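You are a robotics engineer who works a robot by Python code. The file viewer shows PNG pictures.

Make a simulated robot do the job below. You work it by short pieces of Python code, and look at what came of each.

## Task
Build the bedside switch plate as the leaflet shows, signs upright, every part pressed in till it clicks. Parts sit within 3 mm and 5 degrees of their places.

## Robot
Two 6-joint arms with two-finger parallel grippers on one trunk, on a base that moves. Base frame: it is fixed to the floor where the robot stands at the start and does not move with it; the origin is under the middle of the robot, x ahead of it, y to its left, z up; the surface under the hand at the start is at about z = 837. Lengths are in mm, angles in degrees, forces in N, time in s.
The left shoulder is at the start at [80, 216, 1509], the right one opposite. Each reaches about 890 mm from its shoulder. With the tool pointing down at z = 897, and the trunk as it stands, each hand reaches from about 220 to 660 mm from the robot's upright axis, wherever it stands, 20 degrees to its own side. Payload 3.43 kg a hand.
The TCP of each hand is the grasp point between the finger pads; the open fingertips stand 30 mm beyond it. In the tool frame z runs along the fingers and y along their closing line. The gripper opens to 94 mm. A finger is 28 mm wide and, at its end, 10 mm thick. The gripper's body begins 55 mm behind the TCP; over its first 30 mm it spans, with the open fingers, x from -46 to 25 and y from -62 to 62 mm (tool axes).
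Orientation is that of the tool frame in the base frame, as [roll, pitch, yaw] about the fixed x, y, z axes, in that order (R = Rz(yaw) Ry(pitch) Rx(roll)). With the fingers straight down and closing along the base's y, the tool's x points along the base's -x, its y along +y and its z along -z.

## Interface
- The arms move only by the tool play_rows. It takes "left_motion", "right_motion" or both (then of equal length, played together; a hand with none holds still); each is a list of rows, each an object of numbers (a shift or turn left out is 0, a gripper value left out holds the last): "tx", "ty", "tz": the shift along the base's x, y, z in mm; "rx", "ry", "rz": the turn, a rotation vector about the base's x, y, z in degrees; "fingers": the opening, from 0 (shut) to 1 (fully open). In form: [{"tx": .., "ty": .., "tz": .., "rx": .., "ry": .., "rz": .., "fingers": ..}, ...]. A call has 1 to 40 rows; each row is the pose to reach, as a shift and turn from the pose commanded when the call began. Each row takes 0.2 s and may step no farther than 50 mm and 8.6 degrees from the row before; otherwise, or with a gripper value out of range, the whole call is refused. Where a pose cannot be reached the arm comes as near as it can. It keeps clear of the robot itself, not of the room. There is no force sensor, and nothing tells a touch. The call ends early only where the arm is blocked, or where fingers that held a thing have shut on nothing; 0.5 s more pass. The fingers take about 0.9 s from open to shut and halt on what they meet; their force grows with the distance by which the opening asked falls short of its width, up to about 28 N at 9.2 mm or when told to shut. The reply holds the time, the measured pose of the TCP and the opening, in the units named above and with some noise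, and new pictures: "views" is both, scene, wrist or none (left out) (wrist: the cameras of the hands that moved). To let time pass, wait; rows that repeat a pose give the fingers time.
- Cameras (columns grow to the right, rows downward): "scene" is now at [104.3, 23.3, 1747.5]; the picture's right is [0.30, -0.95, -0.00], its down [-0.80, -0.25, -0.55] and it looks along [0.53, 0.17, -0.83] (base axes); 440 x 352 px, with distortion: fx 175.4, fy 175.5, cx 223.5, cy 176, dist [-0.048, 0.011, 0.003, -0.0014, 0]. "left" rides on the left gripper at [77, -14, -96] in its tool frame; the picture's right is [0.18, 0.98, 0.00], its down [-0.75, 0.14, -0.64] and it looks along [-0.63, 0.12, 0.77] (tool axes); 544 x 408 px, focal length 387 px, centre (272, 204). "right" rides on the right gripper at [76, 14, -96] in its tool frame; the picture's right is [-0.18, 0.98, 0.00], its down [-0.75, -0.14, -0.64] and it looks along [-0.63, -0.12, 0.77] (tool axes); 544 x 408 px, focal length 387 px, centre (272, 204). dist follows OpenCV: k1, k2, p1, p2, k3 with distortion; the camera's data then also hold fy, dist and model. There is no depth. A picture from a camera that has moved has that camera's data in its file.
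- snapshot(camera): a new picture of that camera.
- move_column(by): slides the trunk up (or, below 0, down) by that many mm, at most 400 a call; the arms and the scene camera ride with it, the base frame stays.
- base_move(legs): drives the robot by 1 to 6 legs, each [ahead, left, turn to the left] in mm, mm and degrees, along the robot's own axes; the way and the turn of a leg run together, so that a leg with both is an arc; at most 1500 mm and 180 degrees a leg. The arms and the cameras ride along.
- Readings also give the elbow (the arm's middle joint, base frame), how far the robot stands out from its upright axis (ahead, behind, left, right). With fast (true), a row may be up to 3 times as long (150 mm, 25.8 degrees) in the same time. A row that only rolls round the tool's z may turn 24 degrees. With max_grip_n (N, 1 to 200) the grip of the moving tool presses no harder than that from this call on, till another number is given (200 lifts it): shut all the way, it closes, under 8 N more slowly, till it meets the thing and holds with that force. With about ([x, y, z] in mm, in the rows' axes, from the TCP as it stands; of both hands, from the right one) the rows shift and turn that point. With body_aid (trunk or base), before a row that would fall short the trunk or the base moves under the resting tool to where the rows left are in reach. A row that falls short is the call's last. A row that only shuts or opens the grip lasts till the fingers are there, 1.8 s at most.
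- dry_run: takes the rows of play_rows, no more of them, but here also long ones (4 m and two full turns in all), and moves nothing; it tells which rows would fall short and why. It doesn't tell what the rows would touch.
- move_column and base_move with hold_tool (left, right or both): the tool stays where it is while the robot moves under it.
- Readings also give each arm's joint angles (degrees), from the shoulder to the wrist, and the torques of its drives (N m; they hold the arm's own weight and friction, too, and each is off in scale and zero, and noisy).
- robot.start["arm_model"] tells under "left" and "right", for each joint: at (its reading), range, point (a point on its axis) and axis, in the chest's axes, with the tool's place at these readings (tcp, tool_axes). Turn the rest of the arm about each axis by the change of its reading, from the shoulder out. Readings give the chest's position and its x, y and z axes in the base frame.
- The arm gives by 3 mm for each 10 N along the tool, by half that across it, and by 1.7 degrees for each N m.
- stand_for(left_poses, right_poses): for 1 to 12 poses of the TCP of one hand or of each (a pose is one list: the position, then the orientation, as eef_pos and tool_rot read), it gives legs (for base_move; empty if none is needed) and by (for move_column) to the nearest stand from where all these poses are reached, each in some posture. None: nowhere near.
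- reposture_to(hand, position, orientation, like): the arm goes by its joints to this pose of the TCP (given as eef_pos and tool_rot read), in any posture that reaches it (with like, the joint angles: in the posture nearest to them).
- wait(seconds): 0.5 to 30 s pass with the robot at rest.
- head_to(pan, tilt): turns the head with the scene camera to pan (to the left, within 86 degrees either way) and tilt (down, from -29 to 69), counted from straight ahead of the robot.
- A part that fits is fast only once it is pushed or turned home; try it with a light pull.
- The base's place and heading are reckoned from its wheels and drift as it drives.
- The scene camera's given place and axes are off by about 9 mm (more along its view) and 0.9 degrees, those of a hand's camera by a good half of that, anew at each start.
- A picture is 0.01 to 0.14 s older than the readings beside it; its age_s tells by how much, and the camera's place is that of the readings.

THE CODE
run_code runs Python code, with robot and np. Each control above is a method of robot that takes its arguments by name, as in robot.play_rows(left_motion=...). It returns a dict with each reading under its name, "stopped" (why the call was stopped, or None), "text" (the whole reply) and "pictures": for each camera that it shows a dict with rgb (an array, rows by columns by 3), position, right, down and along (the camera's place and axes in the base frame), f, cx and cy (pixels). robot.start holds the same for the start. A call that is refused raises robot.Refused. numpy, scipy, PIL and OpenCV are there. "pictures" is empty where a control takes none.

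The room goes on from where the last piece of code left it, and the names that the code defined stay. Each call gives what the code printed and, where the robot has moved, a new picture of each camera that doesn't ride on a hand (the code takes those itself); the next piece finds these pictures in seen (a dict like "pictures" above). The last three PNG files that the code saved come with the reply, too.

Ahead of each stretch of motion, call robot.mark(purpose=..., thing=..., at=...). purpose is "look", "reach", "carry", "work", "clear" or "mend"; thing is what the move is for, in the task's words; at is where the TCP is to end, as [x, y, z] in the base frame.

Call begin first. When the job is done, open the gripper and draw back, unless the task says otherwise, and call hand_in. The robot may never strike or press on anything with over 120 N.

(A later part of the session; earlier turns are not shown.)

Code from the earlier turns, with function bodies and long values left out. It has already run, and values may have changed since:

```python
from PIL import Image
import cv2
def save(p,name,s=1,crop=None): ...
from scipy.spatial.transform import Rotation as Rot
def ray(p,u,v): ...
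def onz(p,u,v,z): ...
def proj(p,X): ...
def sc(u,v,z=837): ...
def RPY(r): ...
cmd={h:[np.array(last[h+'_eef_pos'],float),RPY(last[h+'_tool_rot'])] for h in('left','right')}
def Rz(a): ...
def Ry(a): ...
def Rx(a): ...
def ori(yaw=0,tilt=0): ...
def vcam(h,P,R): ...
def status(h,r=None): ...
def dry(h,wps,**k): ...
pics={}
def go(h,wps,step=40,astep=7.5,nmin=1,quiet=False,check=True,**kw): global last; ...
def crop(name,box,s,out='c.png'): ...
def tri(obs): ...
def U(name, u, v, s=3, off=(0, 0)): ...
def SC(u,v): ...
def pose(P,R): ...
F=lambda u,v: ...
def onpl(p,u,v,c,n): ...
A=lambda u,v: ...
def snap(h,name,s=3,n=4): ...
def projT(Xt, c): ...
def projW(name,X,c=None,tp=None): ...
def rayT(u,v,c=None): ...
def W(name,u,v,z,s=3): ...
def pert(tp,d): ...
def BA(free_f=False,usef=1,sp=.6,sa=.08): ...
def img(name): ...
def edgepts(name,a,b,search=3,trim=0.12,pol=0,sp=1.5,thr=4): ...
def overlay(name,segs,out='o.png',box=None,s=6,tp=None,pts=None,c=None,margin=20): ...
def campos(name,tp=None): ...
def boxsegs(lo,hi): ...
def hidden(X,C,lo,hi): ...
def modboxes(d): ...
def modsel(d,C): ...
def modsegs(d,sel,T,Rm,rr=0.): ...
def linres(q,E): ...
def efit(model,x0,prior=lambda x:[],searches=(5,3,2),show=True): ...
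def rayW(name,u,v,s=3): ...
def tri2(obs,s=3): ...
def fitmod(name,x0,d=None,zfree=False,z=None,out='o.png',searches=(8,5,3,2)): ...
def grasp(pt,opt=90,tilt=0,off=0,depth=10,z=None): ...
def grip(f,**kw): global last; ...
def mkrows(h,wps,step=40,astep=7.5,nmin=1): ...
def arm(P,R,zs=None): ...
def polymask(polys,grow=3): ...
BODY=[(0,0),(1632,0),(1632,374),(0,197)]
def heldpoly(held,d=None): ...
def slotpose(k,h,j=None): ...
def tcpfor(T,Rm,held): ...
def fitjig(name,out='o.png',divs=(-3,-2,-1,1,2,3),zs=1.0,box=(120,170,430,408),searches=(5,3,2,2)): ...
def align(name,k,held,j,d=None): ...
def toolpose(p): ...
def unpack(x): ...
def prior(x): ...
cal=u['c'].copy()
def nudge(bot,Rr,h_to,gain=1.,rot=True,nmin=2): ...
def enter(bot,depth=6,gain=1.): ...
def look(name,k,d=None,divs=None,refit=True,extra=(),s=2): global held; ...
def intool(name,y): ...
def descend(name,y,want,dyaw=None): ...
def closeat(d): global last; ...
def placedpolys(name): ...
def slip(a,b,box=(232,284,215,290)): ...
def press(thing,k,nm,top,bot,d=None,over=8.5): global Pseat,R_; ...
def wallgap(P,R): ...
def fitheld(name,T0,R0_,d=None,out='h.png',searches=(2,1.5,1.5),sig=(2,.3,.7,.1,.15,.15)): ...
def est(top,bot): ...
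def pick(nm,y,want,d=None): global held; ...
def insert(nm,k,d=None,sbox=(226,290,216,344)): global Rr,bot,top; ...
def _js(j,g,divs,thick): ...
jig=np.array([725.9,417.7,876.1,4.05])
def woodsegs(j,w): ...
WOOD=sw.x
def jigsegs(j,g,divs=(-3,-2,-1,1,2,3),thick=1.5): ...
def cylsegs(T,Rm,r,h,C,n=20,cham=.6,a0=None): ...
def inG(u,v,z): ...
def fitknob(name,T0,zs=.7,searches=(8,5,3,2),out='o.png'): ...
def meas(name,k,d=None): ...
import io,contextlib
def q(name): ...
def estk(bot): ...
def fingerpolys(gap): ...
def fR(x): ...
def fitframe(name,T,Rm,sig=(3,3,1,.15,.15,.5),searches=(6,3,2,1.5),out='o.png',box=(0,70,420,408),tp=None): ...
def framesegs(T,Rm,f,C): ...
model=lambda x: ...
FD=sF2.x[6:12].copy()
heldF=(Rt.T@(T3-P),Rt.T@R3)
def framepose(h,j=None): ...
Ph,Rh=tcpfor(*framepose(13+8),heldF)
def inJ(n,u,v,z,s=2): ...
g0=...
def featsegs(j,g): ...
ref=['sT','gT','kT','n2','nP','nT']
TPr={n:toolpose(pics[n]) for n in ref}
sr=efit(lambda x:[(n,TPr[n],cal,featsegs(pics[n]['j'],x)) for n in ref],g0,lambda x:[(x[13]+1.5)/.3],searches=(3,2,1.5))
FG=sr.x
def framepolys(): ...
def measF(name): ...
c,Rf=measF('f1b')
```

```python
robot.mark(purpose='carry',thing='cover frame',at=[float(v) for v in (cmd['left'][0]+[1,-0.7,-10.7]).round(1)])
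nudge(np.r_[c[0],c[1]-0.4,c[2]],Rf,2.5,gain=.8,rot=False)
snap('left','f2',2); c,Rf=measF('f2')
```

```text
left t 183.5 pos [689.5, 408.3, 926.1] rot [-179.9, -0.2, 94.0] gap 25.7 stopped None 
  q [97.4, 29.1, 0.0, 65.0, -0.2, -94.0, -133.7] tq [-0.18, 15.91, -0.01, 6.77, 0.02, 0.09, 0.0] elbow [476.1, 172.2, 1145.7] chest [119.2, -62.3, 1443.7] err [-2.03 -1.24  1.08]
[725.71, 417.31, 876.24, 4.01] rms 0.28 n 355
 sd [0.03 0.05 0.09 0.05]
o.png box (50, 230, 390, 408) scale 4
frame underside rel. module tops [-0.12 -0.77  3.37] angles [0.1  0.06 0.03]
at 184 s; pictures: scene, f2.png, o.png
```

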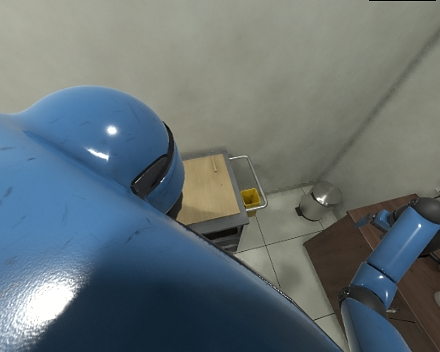

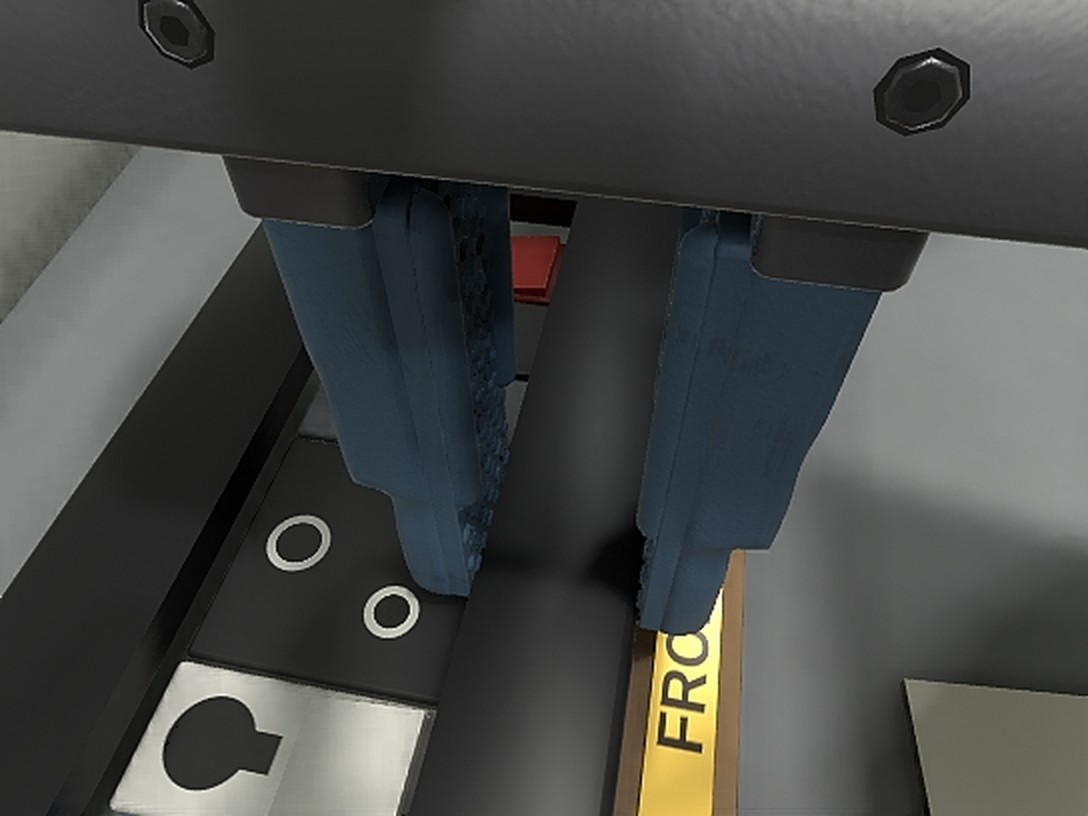

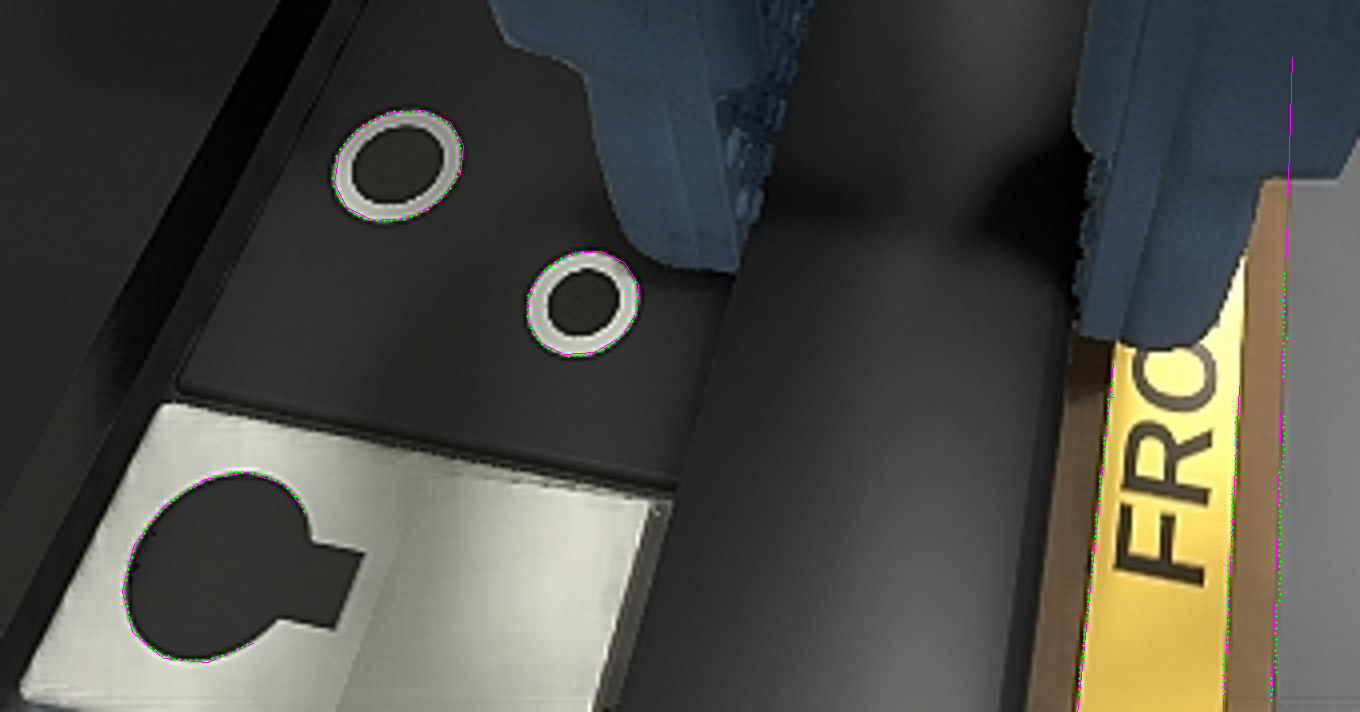

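```python
enter(np.r_[c[0],c[1]-0.4,c[2]],depth=3.0,gain=.8)
snap('left','f3',2); c,Rf=measF('f3')
slip('f2','f3',box=(300,400,215,310))
```

```text
left t 184.4 pos [690.6, 410.5, 919.4] rot [-179.9, -0.2, 94.0] gap 25.7 stopped None 
  q [97.5, 29.5, 0.0, 63.3, -0.2, -92.7, -133.7] tq [-0.01, 16.54, -0.07, 6.5, 0.04, 0.1, 0.01] elbow [476.5, 168.6, 1144.8] chest [119.0, -62.3, 1443.7] err [-0.97  0.03  0.75]
[725.73, 418.16, 875.93, 3.99] rms 0.28 n 376
 sd [0.03 0.04 0.08 0.04]
o.png box (50, 230, 390, 408) scale 4
frame underside rel. module tops [ 0.28  0.13 -3.2 ] angles [0.08 0.05 0.06]
slip px [-0.38  0.34]
at 184 s; pictures: scene, f3.png, o.png
```

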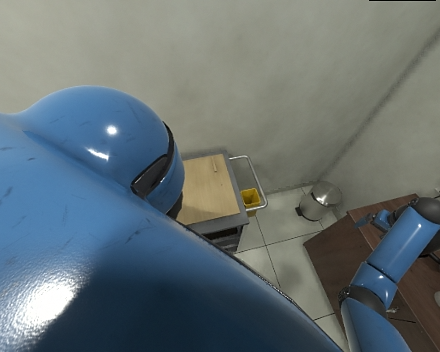

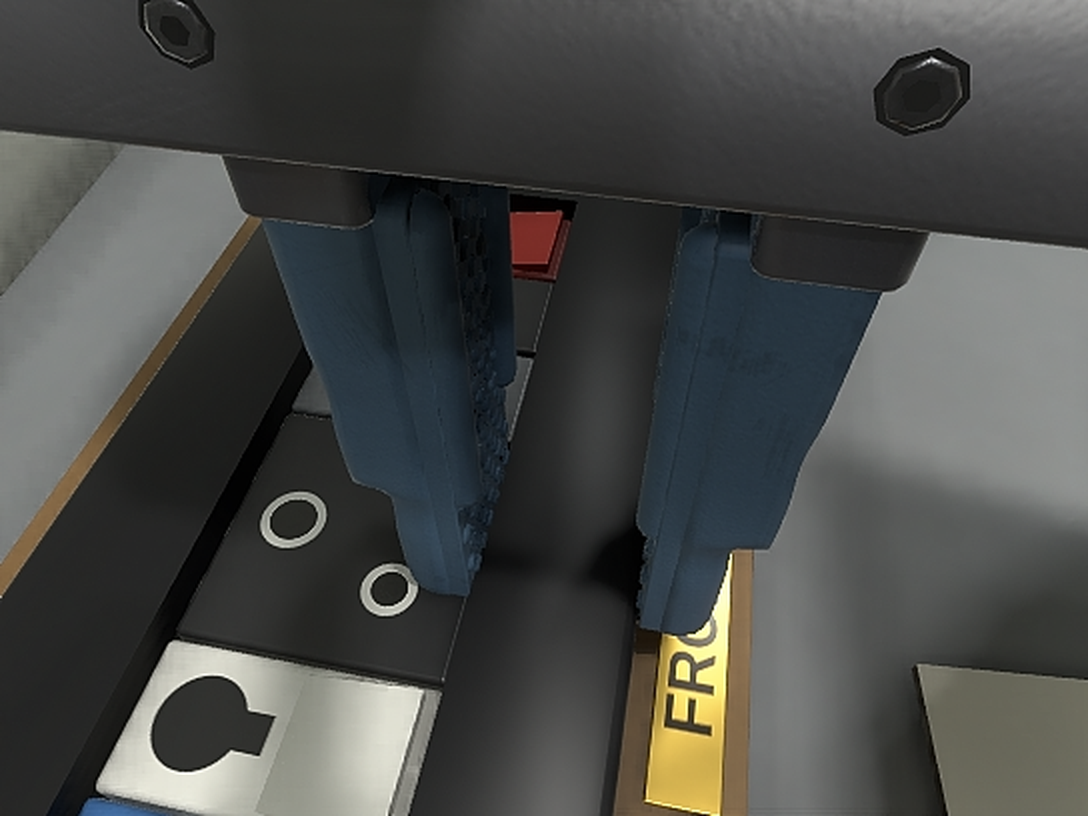

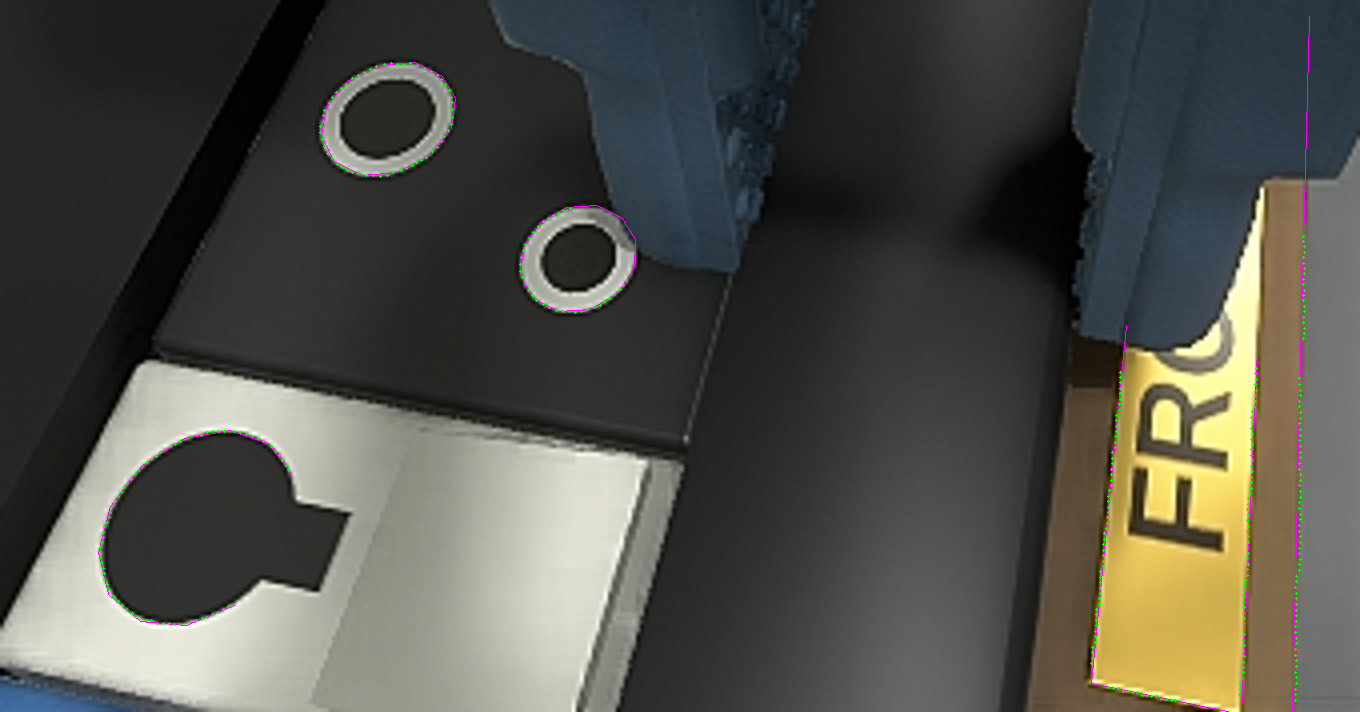

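```python
grip(32/94)
snap('left','f4',2)
pics['f4']['mask']=polymask([BODY]+fingerpolys(32),2)
jj=pics['f3']['j']
T0,Rm0=framepose(0,jj)
print(T0)
T2,R2=fitframe('f4',T0,Rm0,sig=(1,1,3,2,.5,.3),tp=toolpose(pics['f3']))
print(Rm0.T@(T2-T0))
```

```text
left t 185.1 pos [690.1, 410.6, 919.8] rot [-180.0, -0.2, 94.0] gap 32.3 stopped None 
  q [97.5, 29.4, 0.0, 63.5, -0.2, -92.7, -133.8] tq [0.2, 15.7, -0.1, 6.72, -0.03, 0.07, -0.02] elbow [474.6, 172.1, 1143.3] chest [118.9, -62.4, 1443.7] err [-1.47  0.13  1.15]
[725.73 418.16 883.92]
[-0.38, 1.15, 3.45, -3.98, -0.45, 0.08] rms 0.36 n 674
 sd [0.4  0.03 0.1  0.12 0.12 0.04]
o.png box (0, 70, 420, 408) scale 3
TCP in frame [  5.97 -39.25  29.54] tool turn [3.92 0.61 0.02]
[-0.38  1.15  3.45]
at 185 s; pictures: scene, f4.png, o.png
```

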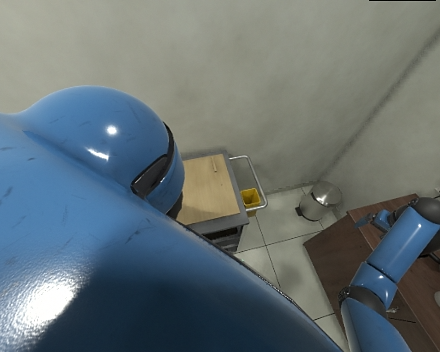

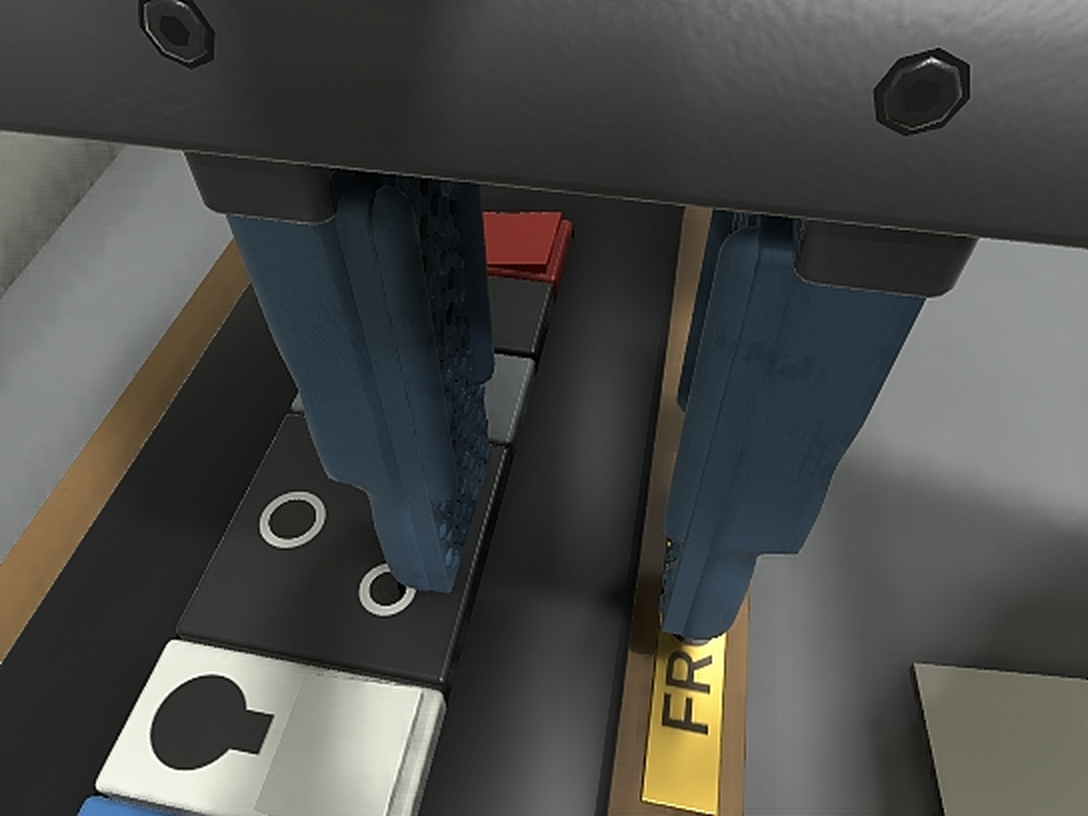

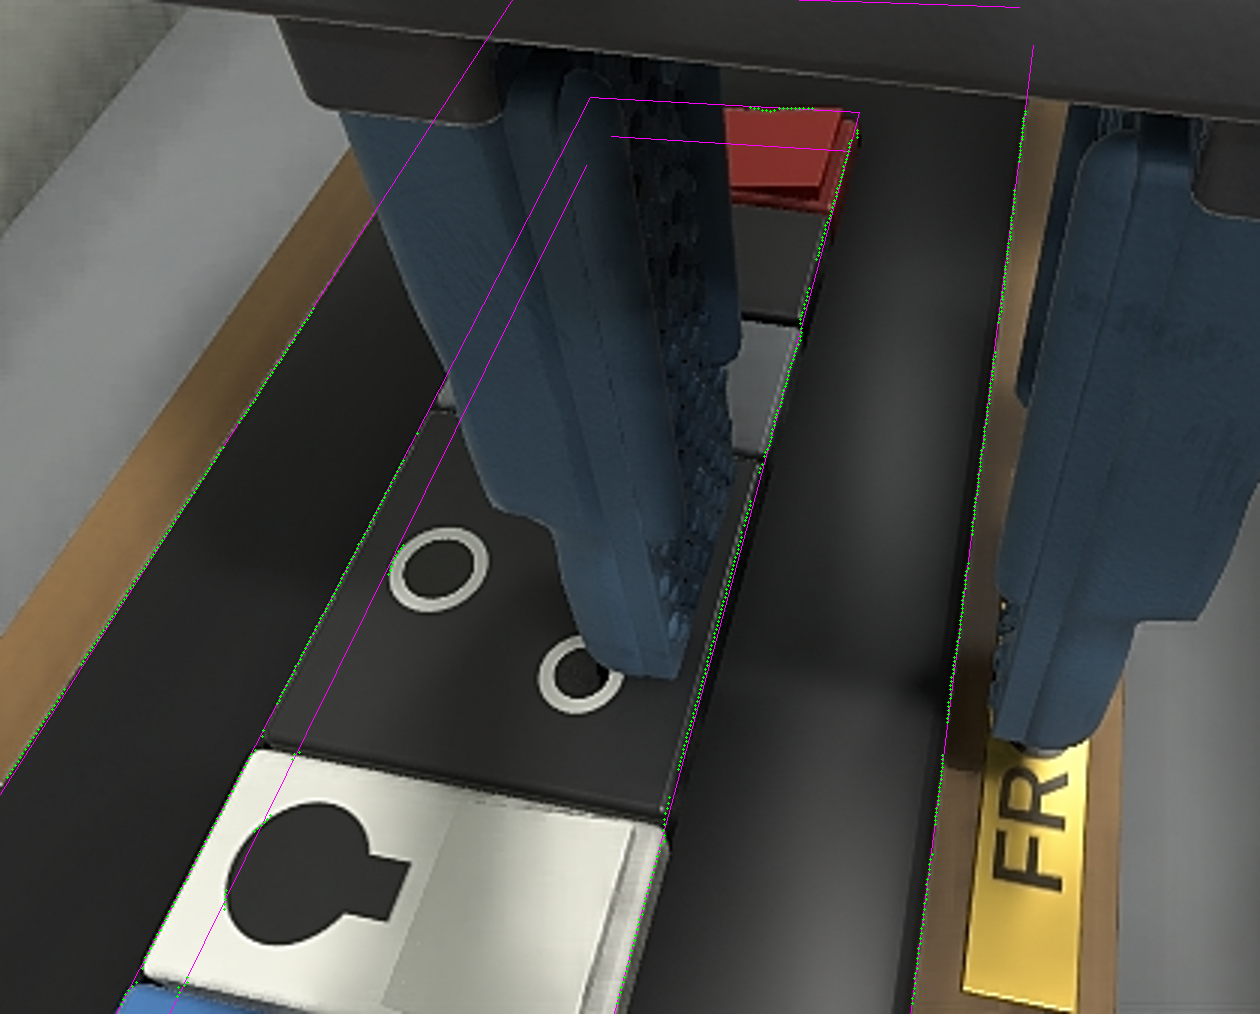

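```python
print(WOOD)
im=img('f4'); g=(np.clip(im/110,0,1)**0.8*255).astype('uint8'); Image.fromarray(g[80:408,0:400]).resize((1400,1148),Image.LANCZOS).save('g.png')
```

```text
[139.2  299.49  -2.01]
at 185 s; pictures: g.png
```

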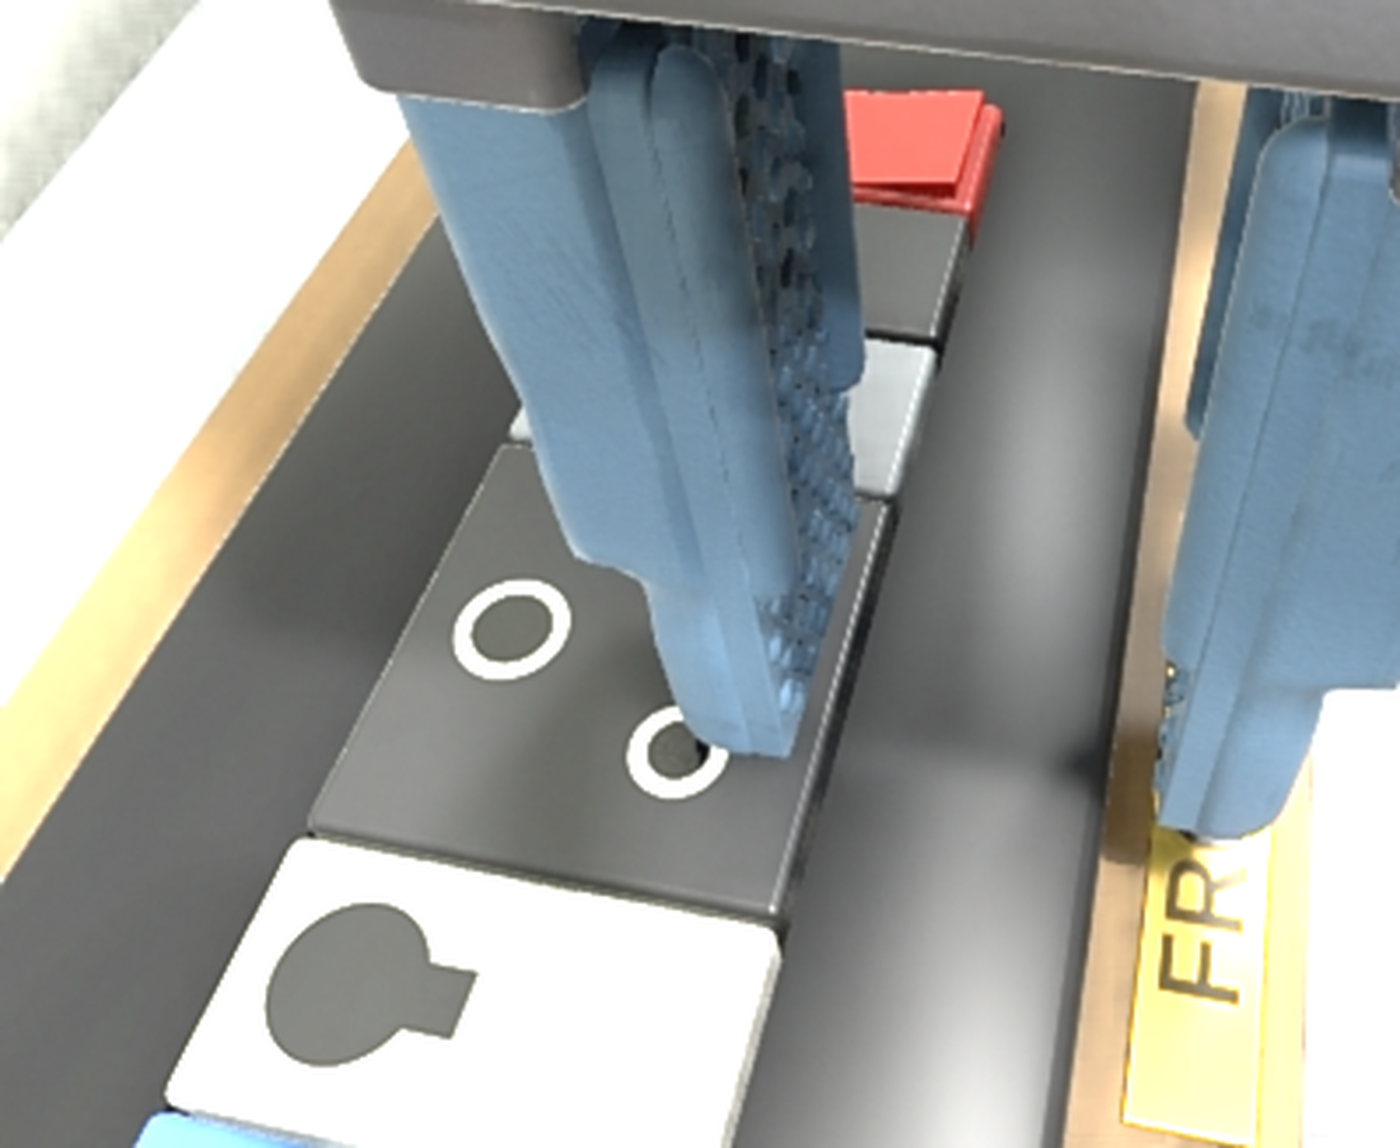

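```python
def outersegs(T,Rm,f,C):
    L,Wd,l,w,t,r=f; c=Rm.T@(C-T); S_=[]
    def sil(h,cc):
        zc=-t+r if cc>h else -r; v=np.array([cc-(h-r),c[2]-zc]); n=np.array([v[1],-v[0]])/np.linalg.norm(v); return h-r+r*n[0],zc+r*n[1]
    for sg in(1,-1):
        y_,z=sil(Wd/2,sg*c[1]); S_.append(((-L/2+3,sg*y_,z),(L/2-3,sg*y_,z),7))
        x_,z=sil(L/2,sg*c[0]); S_.append(((sg*x_,-Wd/2+3,z),(sg*x_,Wd/2-3,z),3))
    out=[]
    for a,b,n in S_:
        a=np.array(a);b=np.array(b); out+=[(T+Rm@(a+(b-a)*i/n),T+Rm@(a+(b-a)*(i+1)/n),0) for i in range(n)]
    return out
def seat(name,sig=(1,1,5,.3,.3,.3),gap=None,box=(0,70,544,408)):
    pics[name]['mask']=polymask([BODY]+fingerpolys(gap or pics[name]['gap']),2); tp=toolpose(pics[name]); C=campos(name,tp)
    mj=lambda x:[(name,tp,cal,featsegs(x,FG)+woodsegs(x,WOOD))]
    j0=np.r_[jig[:3],4.0]
    s=efit(mj,j0,lambda x:(x-j0)/[3,3,1,.06],searches=(6,3,2,1.5)); j=s.x; pics[name]['j']=j; E=s.E[0]
    print('TCP in jig',Rz(-j[3]).apply(tp[0]-j[:3]))
    T,Rm=framepose(0,j); pose=lambda x:(T+Rm@x[:3],Rm@Rot.from_rotvec(np.radians(x[3:])).as_matrix())
    model=lambda x:[(name,tp,cal,outersegs(*pose(x),FD,C))]
    s=efit(model,np.r_[0,0,1.5,0,0,0],lambda x:x/np.array(sig),searches=(6,3,2,1.5)); print(' frame (along row, across, up, turns) sd',s.sd)
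    overlay(name,model(s.x)[0][3]+mj(j)[0][3],'o.png',tp=tp,pts=np.r_[E,s.E[0]],box=box); return s.x
x4=seat('f4')
```

```text
[725.78, 418.13, 875.98, 4.02] rms 0.25 n 446
TCP in jig [-36.46  -5.18  44.05]
[0.0, 0.3, 0.97, 0.0, 0.08, 0.01] rms 0.17 n 313
 frame (along row, across, up, turns) sd [1.   0.04 0.24 0.3  0.14 0.04]
o.png box (0, 70, 544, 408) scale 3
at 185 s; pictures: o.png
```

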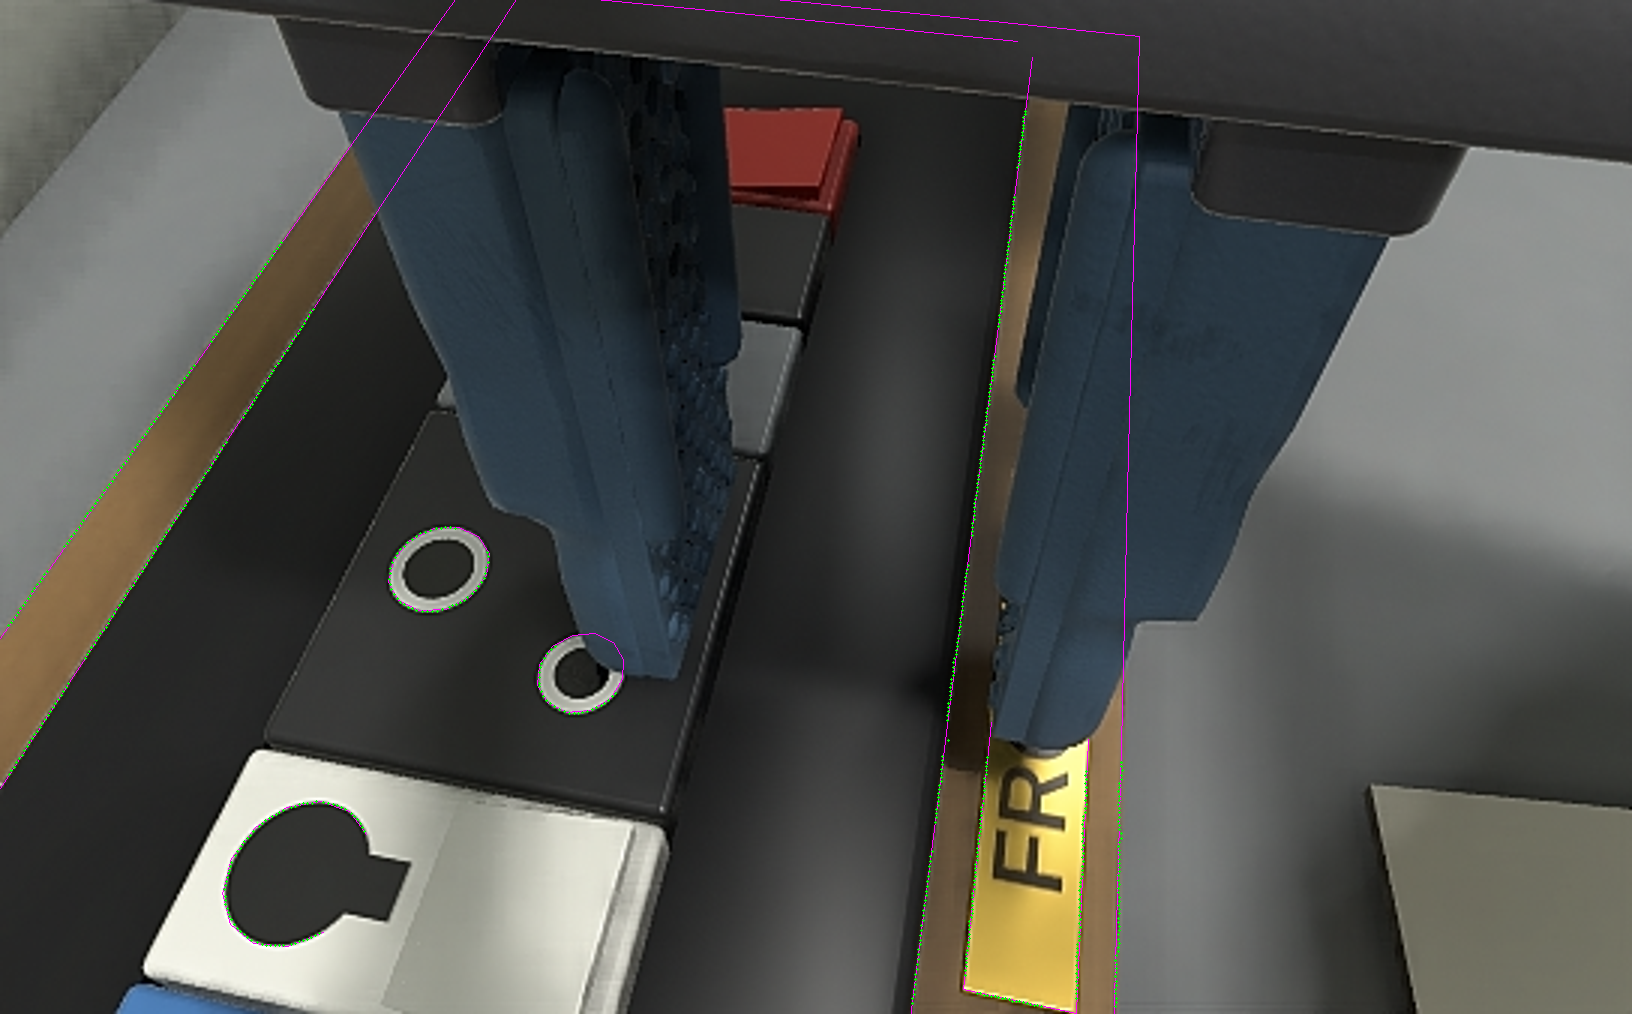

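```python
P,R_=cmd['left']; RJ=Rz(4.02)
Pc=P+RJ.apply([36.46,5.18,0])   # over jig centre, TCP 44.05 above the plate
robot.mark(purpose='reach',thing='cover frame',at=[float(v) for v in (Pc+[0,0,-2]).round(1)])
print(arm(Pc,R_),arm(Pc-[0,0,22],R_))
go('left',[(P+RJ.apply([1,3,8]),R_,38/94),(P+RJ.apply([18,5.18,12]),R_,52/94),(Pc+RJ.apply([-1,0,9]),R_,62/94),(Pc+[0,0,-2],R_,62/94)],step=12)
snap('left','f5',2); x5=seat('f5')
```

```text
{'D': 646, 'wrist': np.float64(87.3), 'dirn': np.float64(45.6), 'clear': 92} {'D': 658, 'wrist': np.float64(82.3), 'dirn': np.float64(45.6), 'clear': 89}
left t 186.8 pos [725.8, 418.8, 915.4] rot [-180.0, -0.2, 94.0] gap 62.2 stopped None 
  q [95.3, 36.1, 0.0, 51.2, -0.2, -87.2, -131.6] tq [0.4, 17.36, -0.06, 6.41, -0.04, -0.09, -0.03] elbow [507.2, 192.9, 1174.8] chest [119.1, -62.2, 1443.7] err [-1.77  0.6  -1.25]
[725.41, 418.47, 876.1, 4.0] rms 0.2 n 504
TCP in jig [-0.06 -0.35 39.74]
[0.0, -0.94, 3.25, -0.03, 0.03, 0.02] rms 0.16 n 181
 frame (along row, across, up, turns) sd [1.   0.12 0.11 0.3  0.22 0.11]
o.png box (0, 70, 544, 408) scale 3
at 187 s; pictures: scene, f5.png, o.png
```

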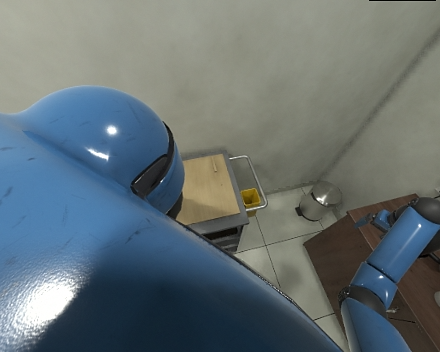

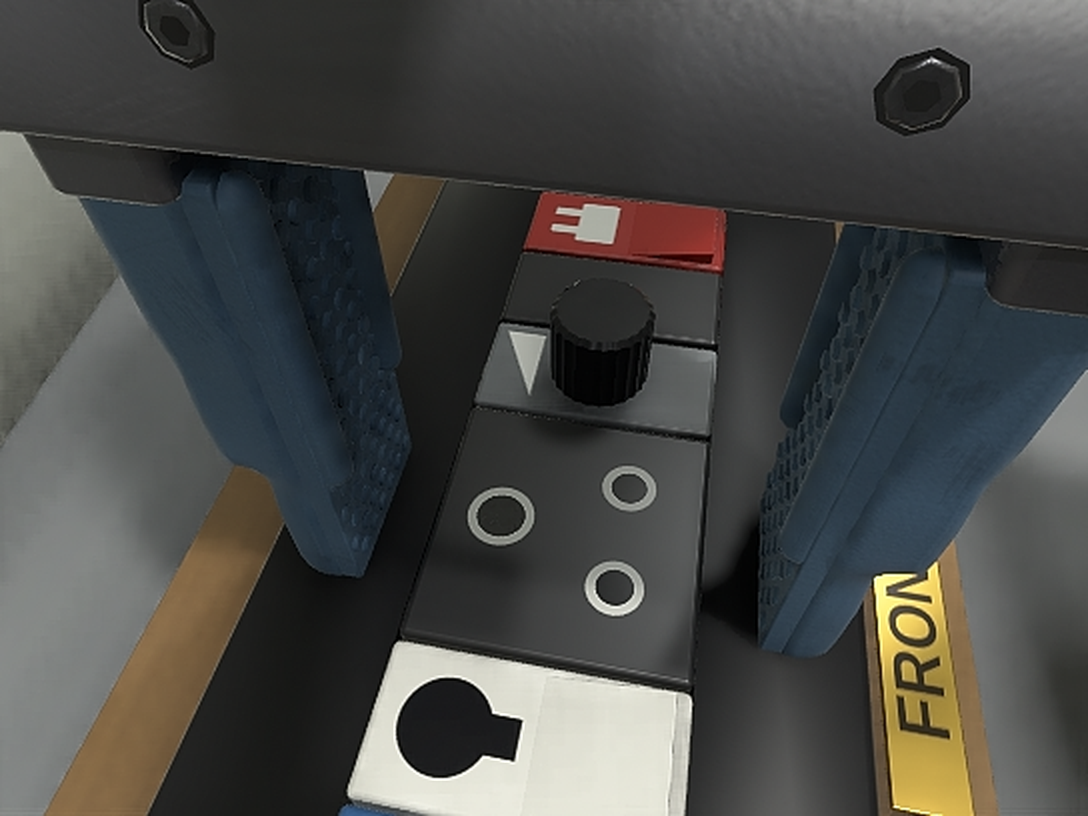

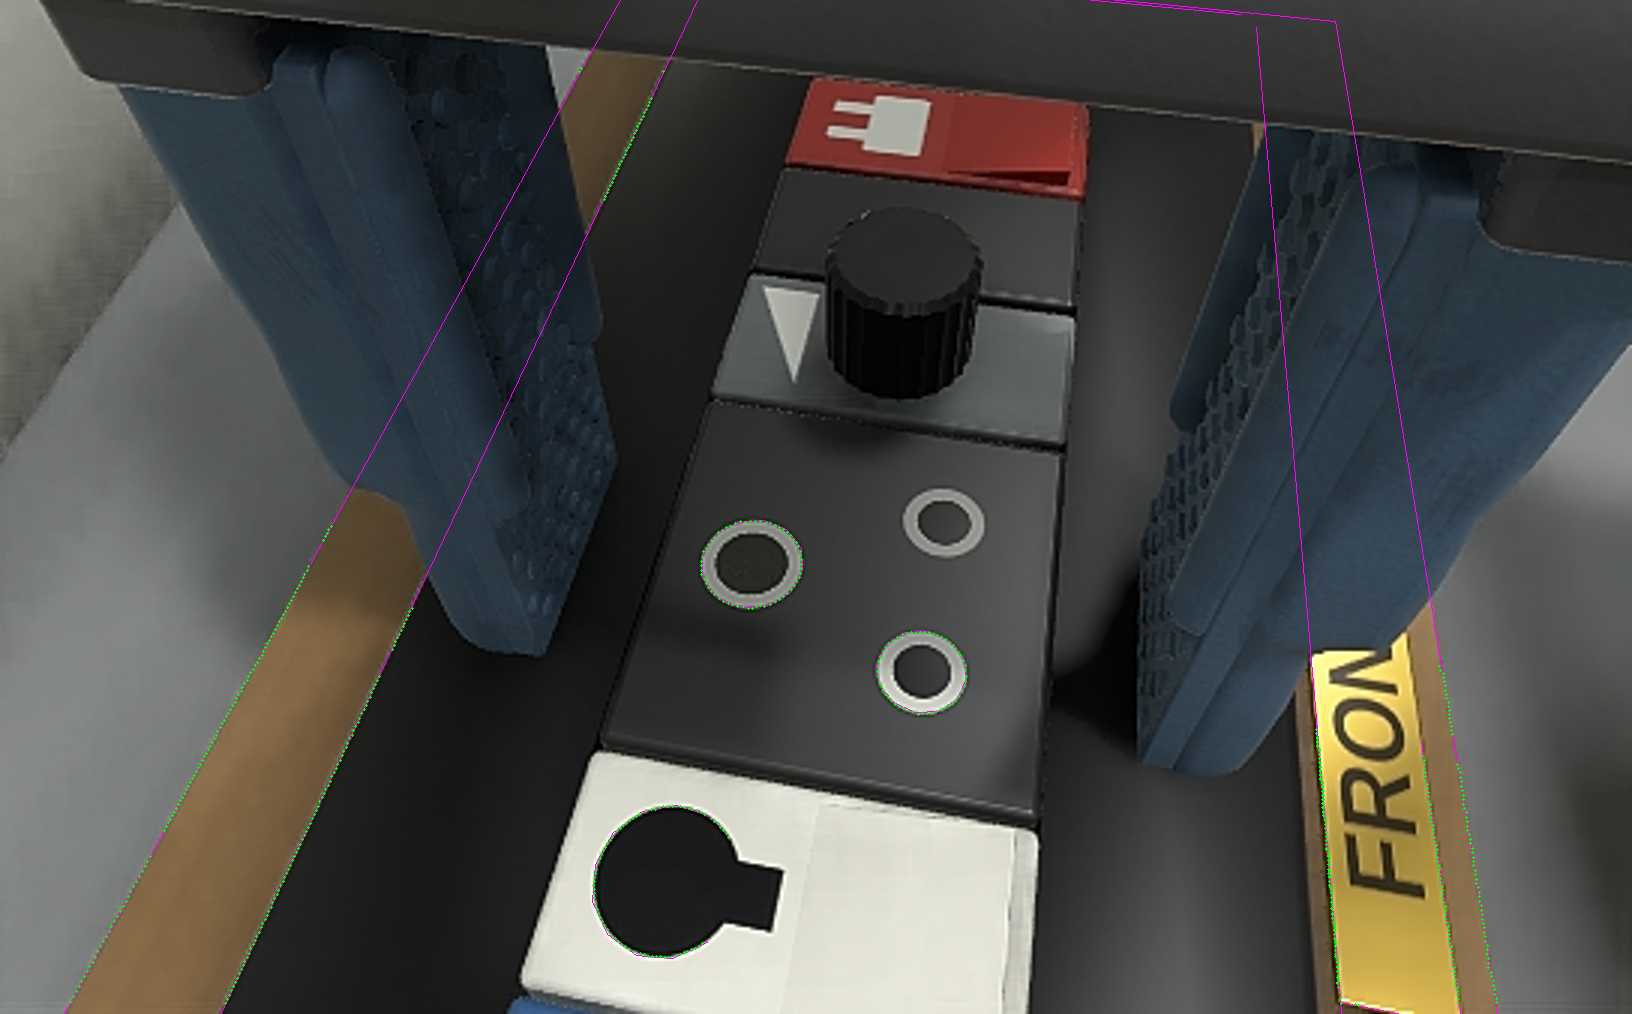

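```python
def seat(name,sig=(1,1,5,.3,.3,.3),gap=None,box=(0,70,544,408),x0=(0,.3,.5,0,0,0),se=(2.5,2,1.5),jz=1):
    pics[name]['mask']=polymask([BODY]+fingerpolys(gap or pics[name]['gap']),2); tp=toolpose(pics[name]); C=campos(name,tp)
    mj=lambda x:[(name,tp,cal,featsegs(x,FG)+woodsegs(x,WOOD))]
    j0=np.r_[jig[:3],4.0]
    s=efit(mj,j0,lambda x:(x-j0)/[3,3,jz,.06],searches=(6,3,2,1.5)); j=s.x; pics[name]['j']=j; E=s.E[0]
    print('TCP in jig',Rz(-j[3]).apply(tp[0]-j[:3]))
    T,Rm=framepose(0,j); pose=lambda x:(T+Rm@x[:3],Rm@Rot.from_rotvec(np.radians(x[3:])).as_matrix())
    model=lambda x:[(name,tp,cal,outersegs(*pose(x),FD,C))]
    s=efit(model,np.array(x0,float),lambda x:x/np.array(sig),searches=se); print(' frame (along row, across, up, turns) sd',s.sd)
    overlay(name,model(s.x)[0][3]+mj(j)[0][3],'o.png',tp=tp,pts=np.r_[E,s.E[0]],box=box); return s.x
x5=seat('f5')
P,R_=cmd['left']; Ptouch=P.copy()
robot.mark(purpose='work',thing='cover frame',at=[float(v) for v in (P+[0,0,-2]).round(1)])
go('left',[(P+[0,0,-18],R_)],step=4.5)
snap('left','f6',2); x6=seat('f6')
```

```text
[725.41, 418.47, 876.1, 4.0] rms 0.2 n 504
TCP in jig [-0.06 -0.35 39.74]
[0.0, 0.24, 0.87, 0.01, -0.05, -0.02] rms 0.13 n 177
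 frame (along row, across, up, turns) sd [1.   0.12 0.12 0.3  0.23 0.12]
o.png box (0, 70, 544, 408) scale 3
left t 187.8 pos [725.2, 417.4, 914.9] rot [180.0, -0.1, 94.1] gap 62.3 stopped None 
  q [95.3, 37.6, 0.0, 47.5, -0.1, -85.3, -131.6] tq [0.56, 6.08, -0.08, -0.54, -0.16, 1.52, 0.0] elbow [511.9, 194.8, 1179.3] chest [115.2, -65.6, 1444.1] err [-2.37 -0.8  16.25]
[725.43, 417.75, 876.36, 4.02] rms 0.2 n 517
TCP in jig [-0.12  0.03 38.5 ]
[0.0, -0.02, -0.26, -0.0, -0.09, -0.02] rms 0.13 n 177
 frame (along row, across, up, turns) sd [1.   0.12 0.12 0.3  0.23 0.12]
o.png box (0, 70, 544, 408) scale 3
at 188 s; pictures: scene, f6.png, o.png
```

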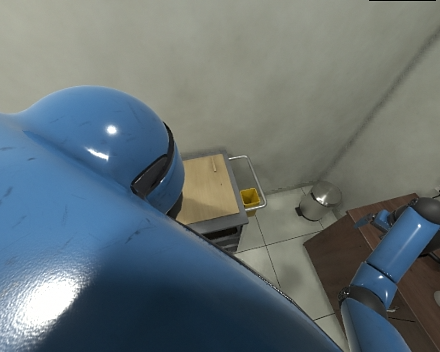

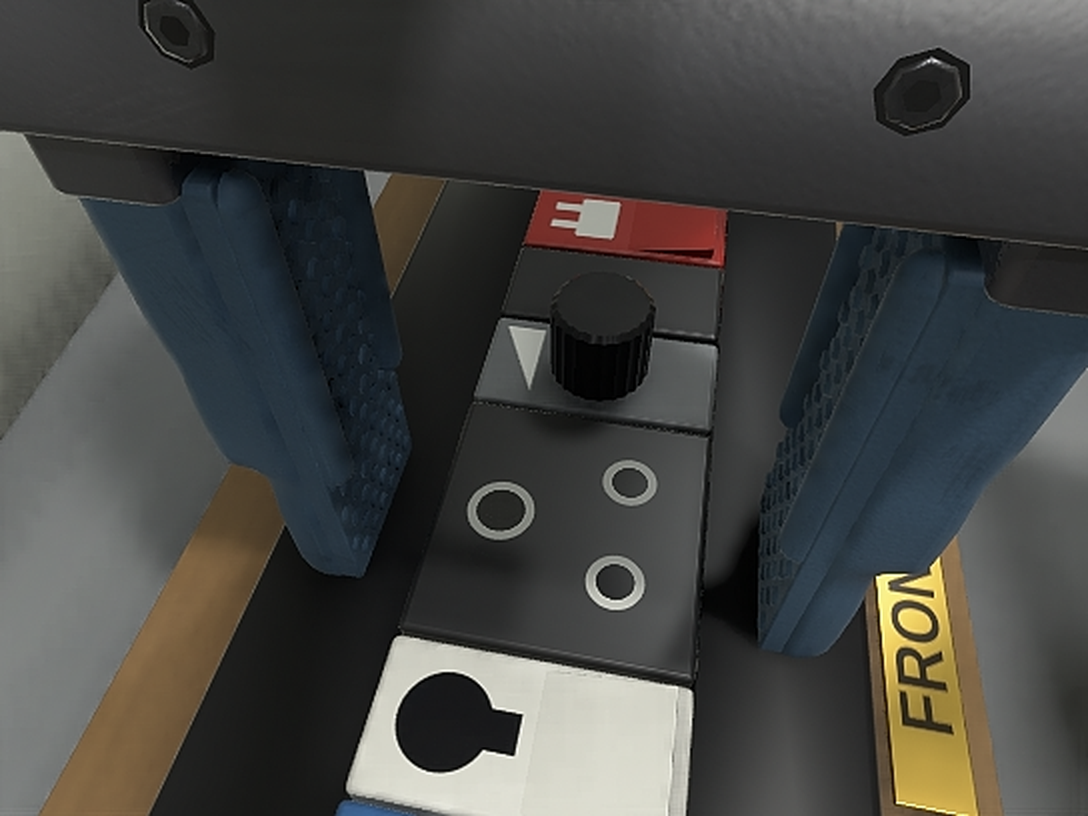

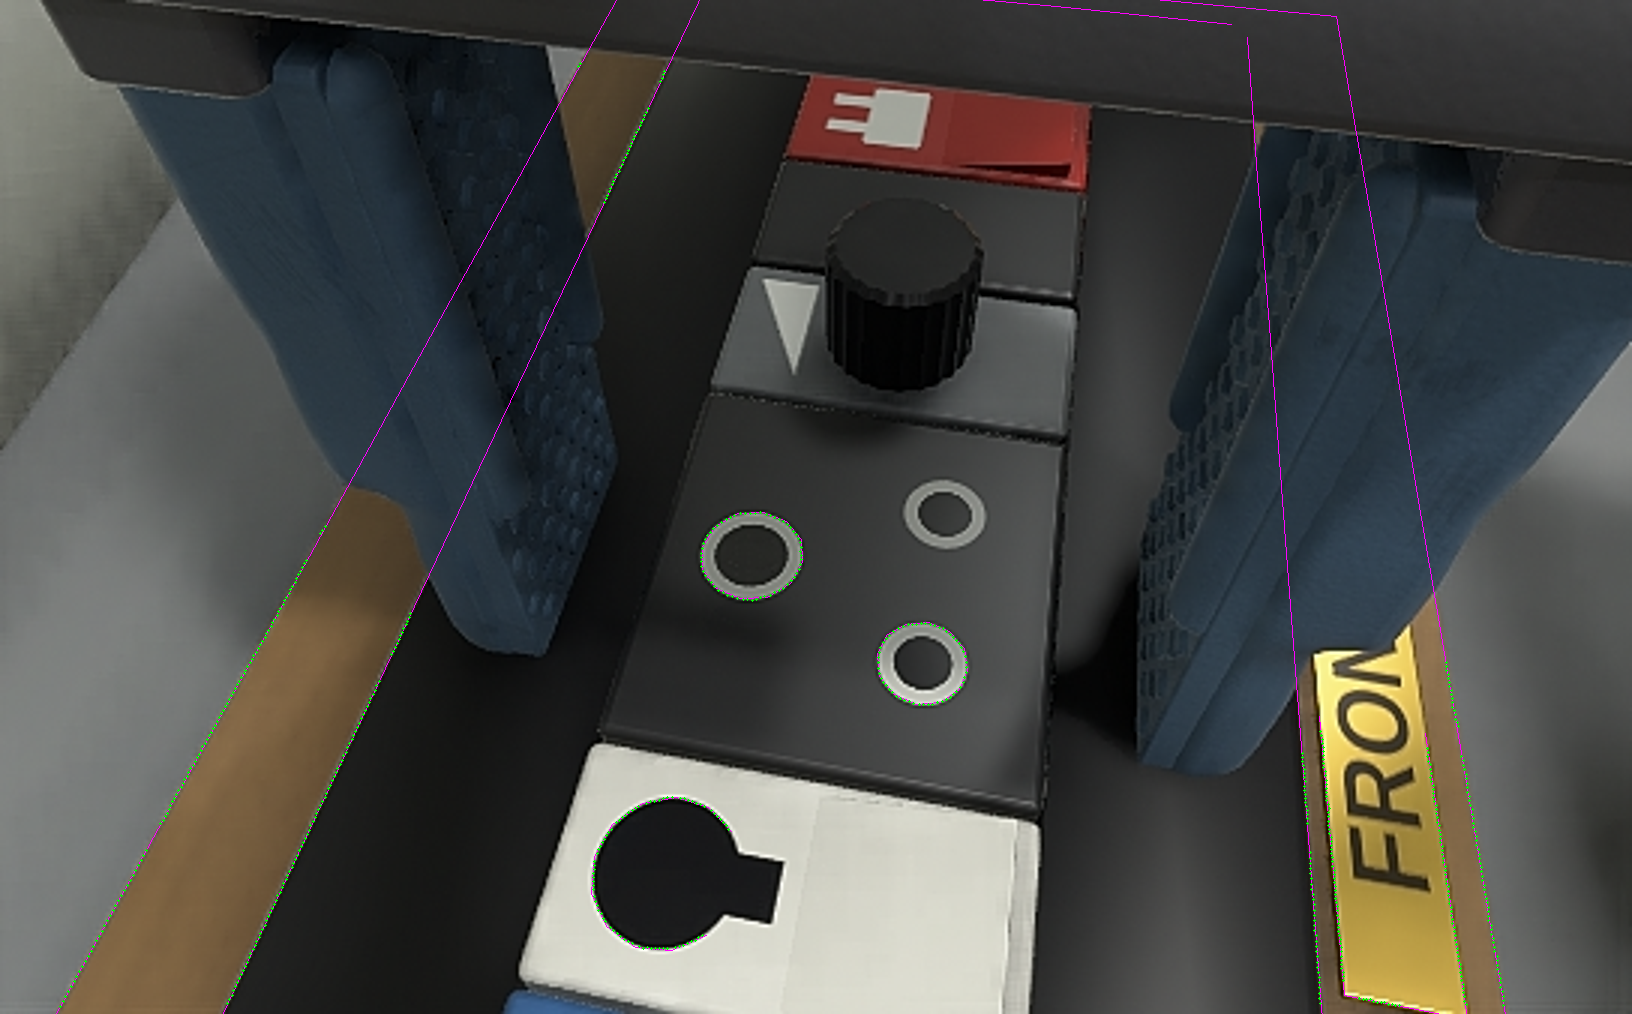

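```python
R_=cmd['left'][1]; Rv=R_
O=Ptouch-RJ.apply([-0.06,-0.35,40.5])     # commanded place of the jig origin
J=lambda *v:O+RJ.apply(v)
tl=lambda a:Rot.from_rotvec(RJ.apply([0,np.radians(-a),0]))*Rv
Pp=J(-15.7,0,36.9); print(arm(Pp,tl(4.4)))
robot.mark(purpose='reach',thing='cover frame',at=[float(v) for v in Pp.round(1)])
go('left',[(J(0,0,43),Rv,62/94),(J(-3,0,48),tl(1.5),80/94),(J(-9,0,48),tl(3),80/94),(J(-15,0,45),tl(4.4),80/94),(Pp,tl(4.4),80/94)],step=12)
snap('left','f7',2); x7=seat('f7',x0=(0,0,0,0,0,0))
```

```text
{'D': 635, 'wrist': np.float64(85.7), 'dirn': np.float64(47.8), 'clear': 72}
left t 189.4 pos [711.0, 417.5, 914.0] rot [175.8, -0.1, 94.1] gap 80.3 stopped None 
  q [97.5, 31.3, 0.0, 59.1, 2.9, -87.3, -133.8] tq [0.13, 16.85, -0.01, 6.4, -0.07, 0.1, -0.03] elbow [482.8, 180.7, 1152.7] chest [119.9, -63.3, 1443.9] err [-0.95  0.05  0.95]
[725.14, 417.9, 875.52, 4.0] rms 0.23 n 482
TCP in jig [-14.95   0.39  38.44]
[0.0, -0.01, -0.19, -0.0, -0.02, 0.02] rms 0.2 n 319
 frame (along row, across, up, turns) sd [1.   0.08 0.16 0.3  0.08 0.04]
o.png box (0, 70, 544, 408) scale 3
at 189 s; pictures: scene, f7.png, o.png
```

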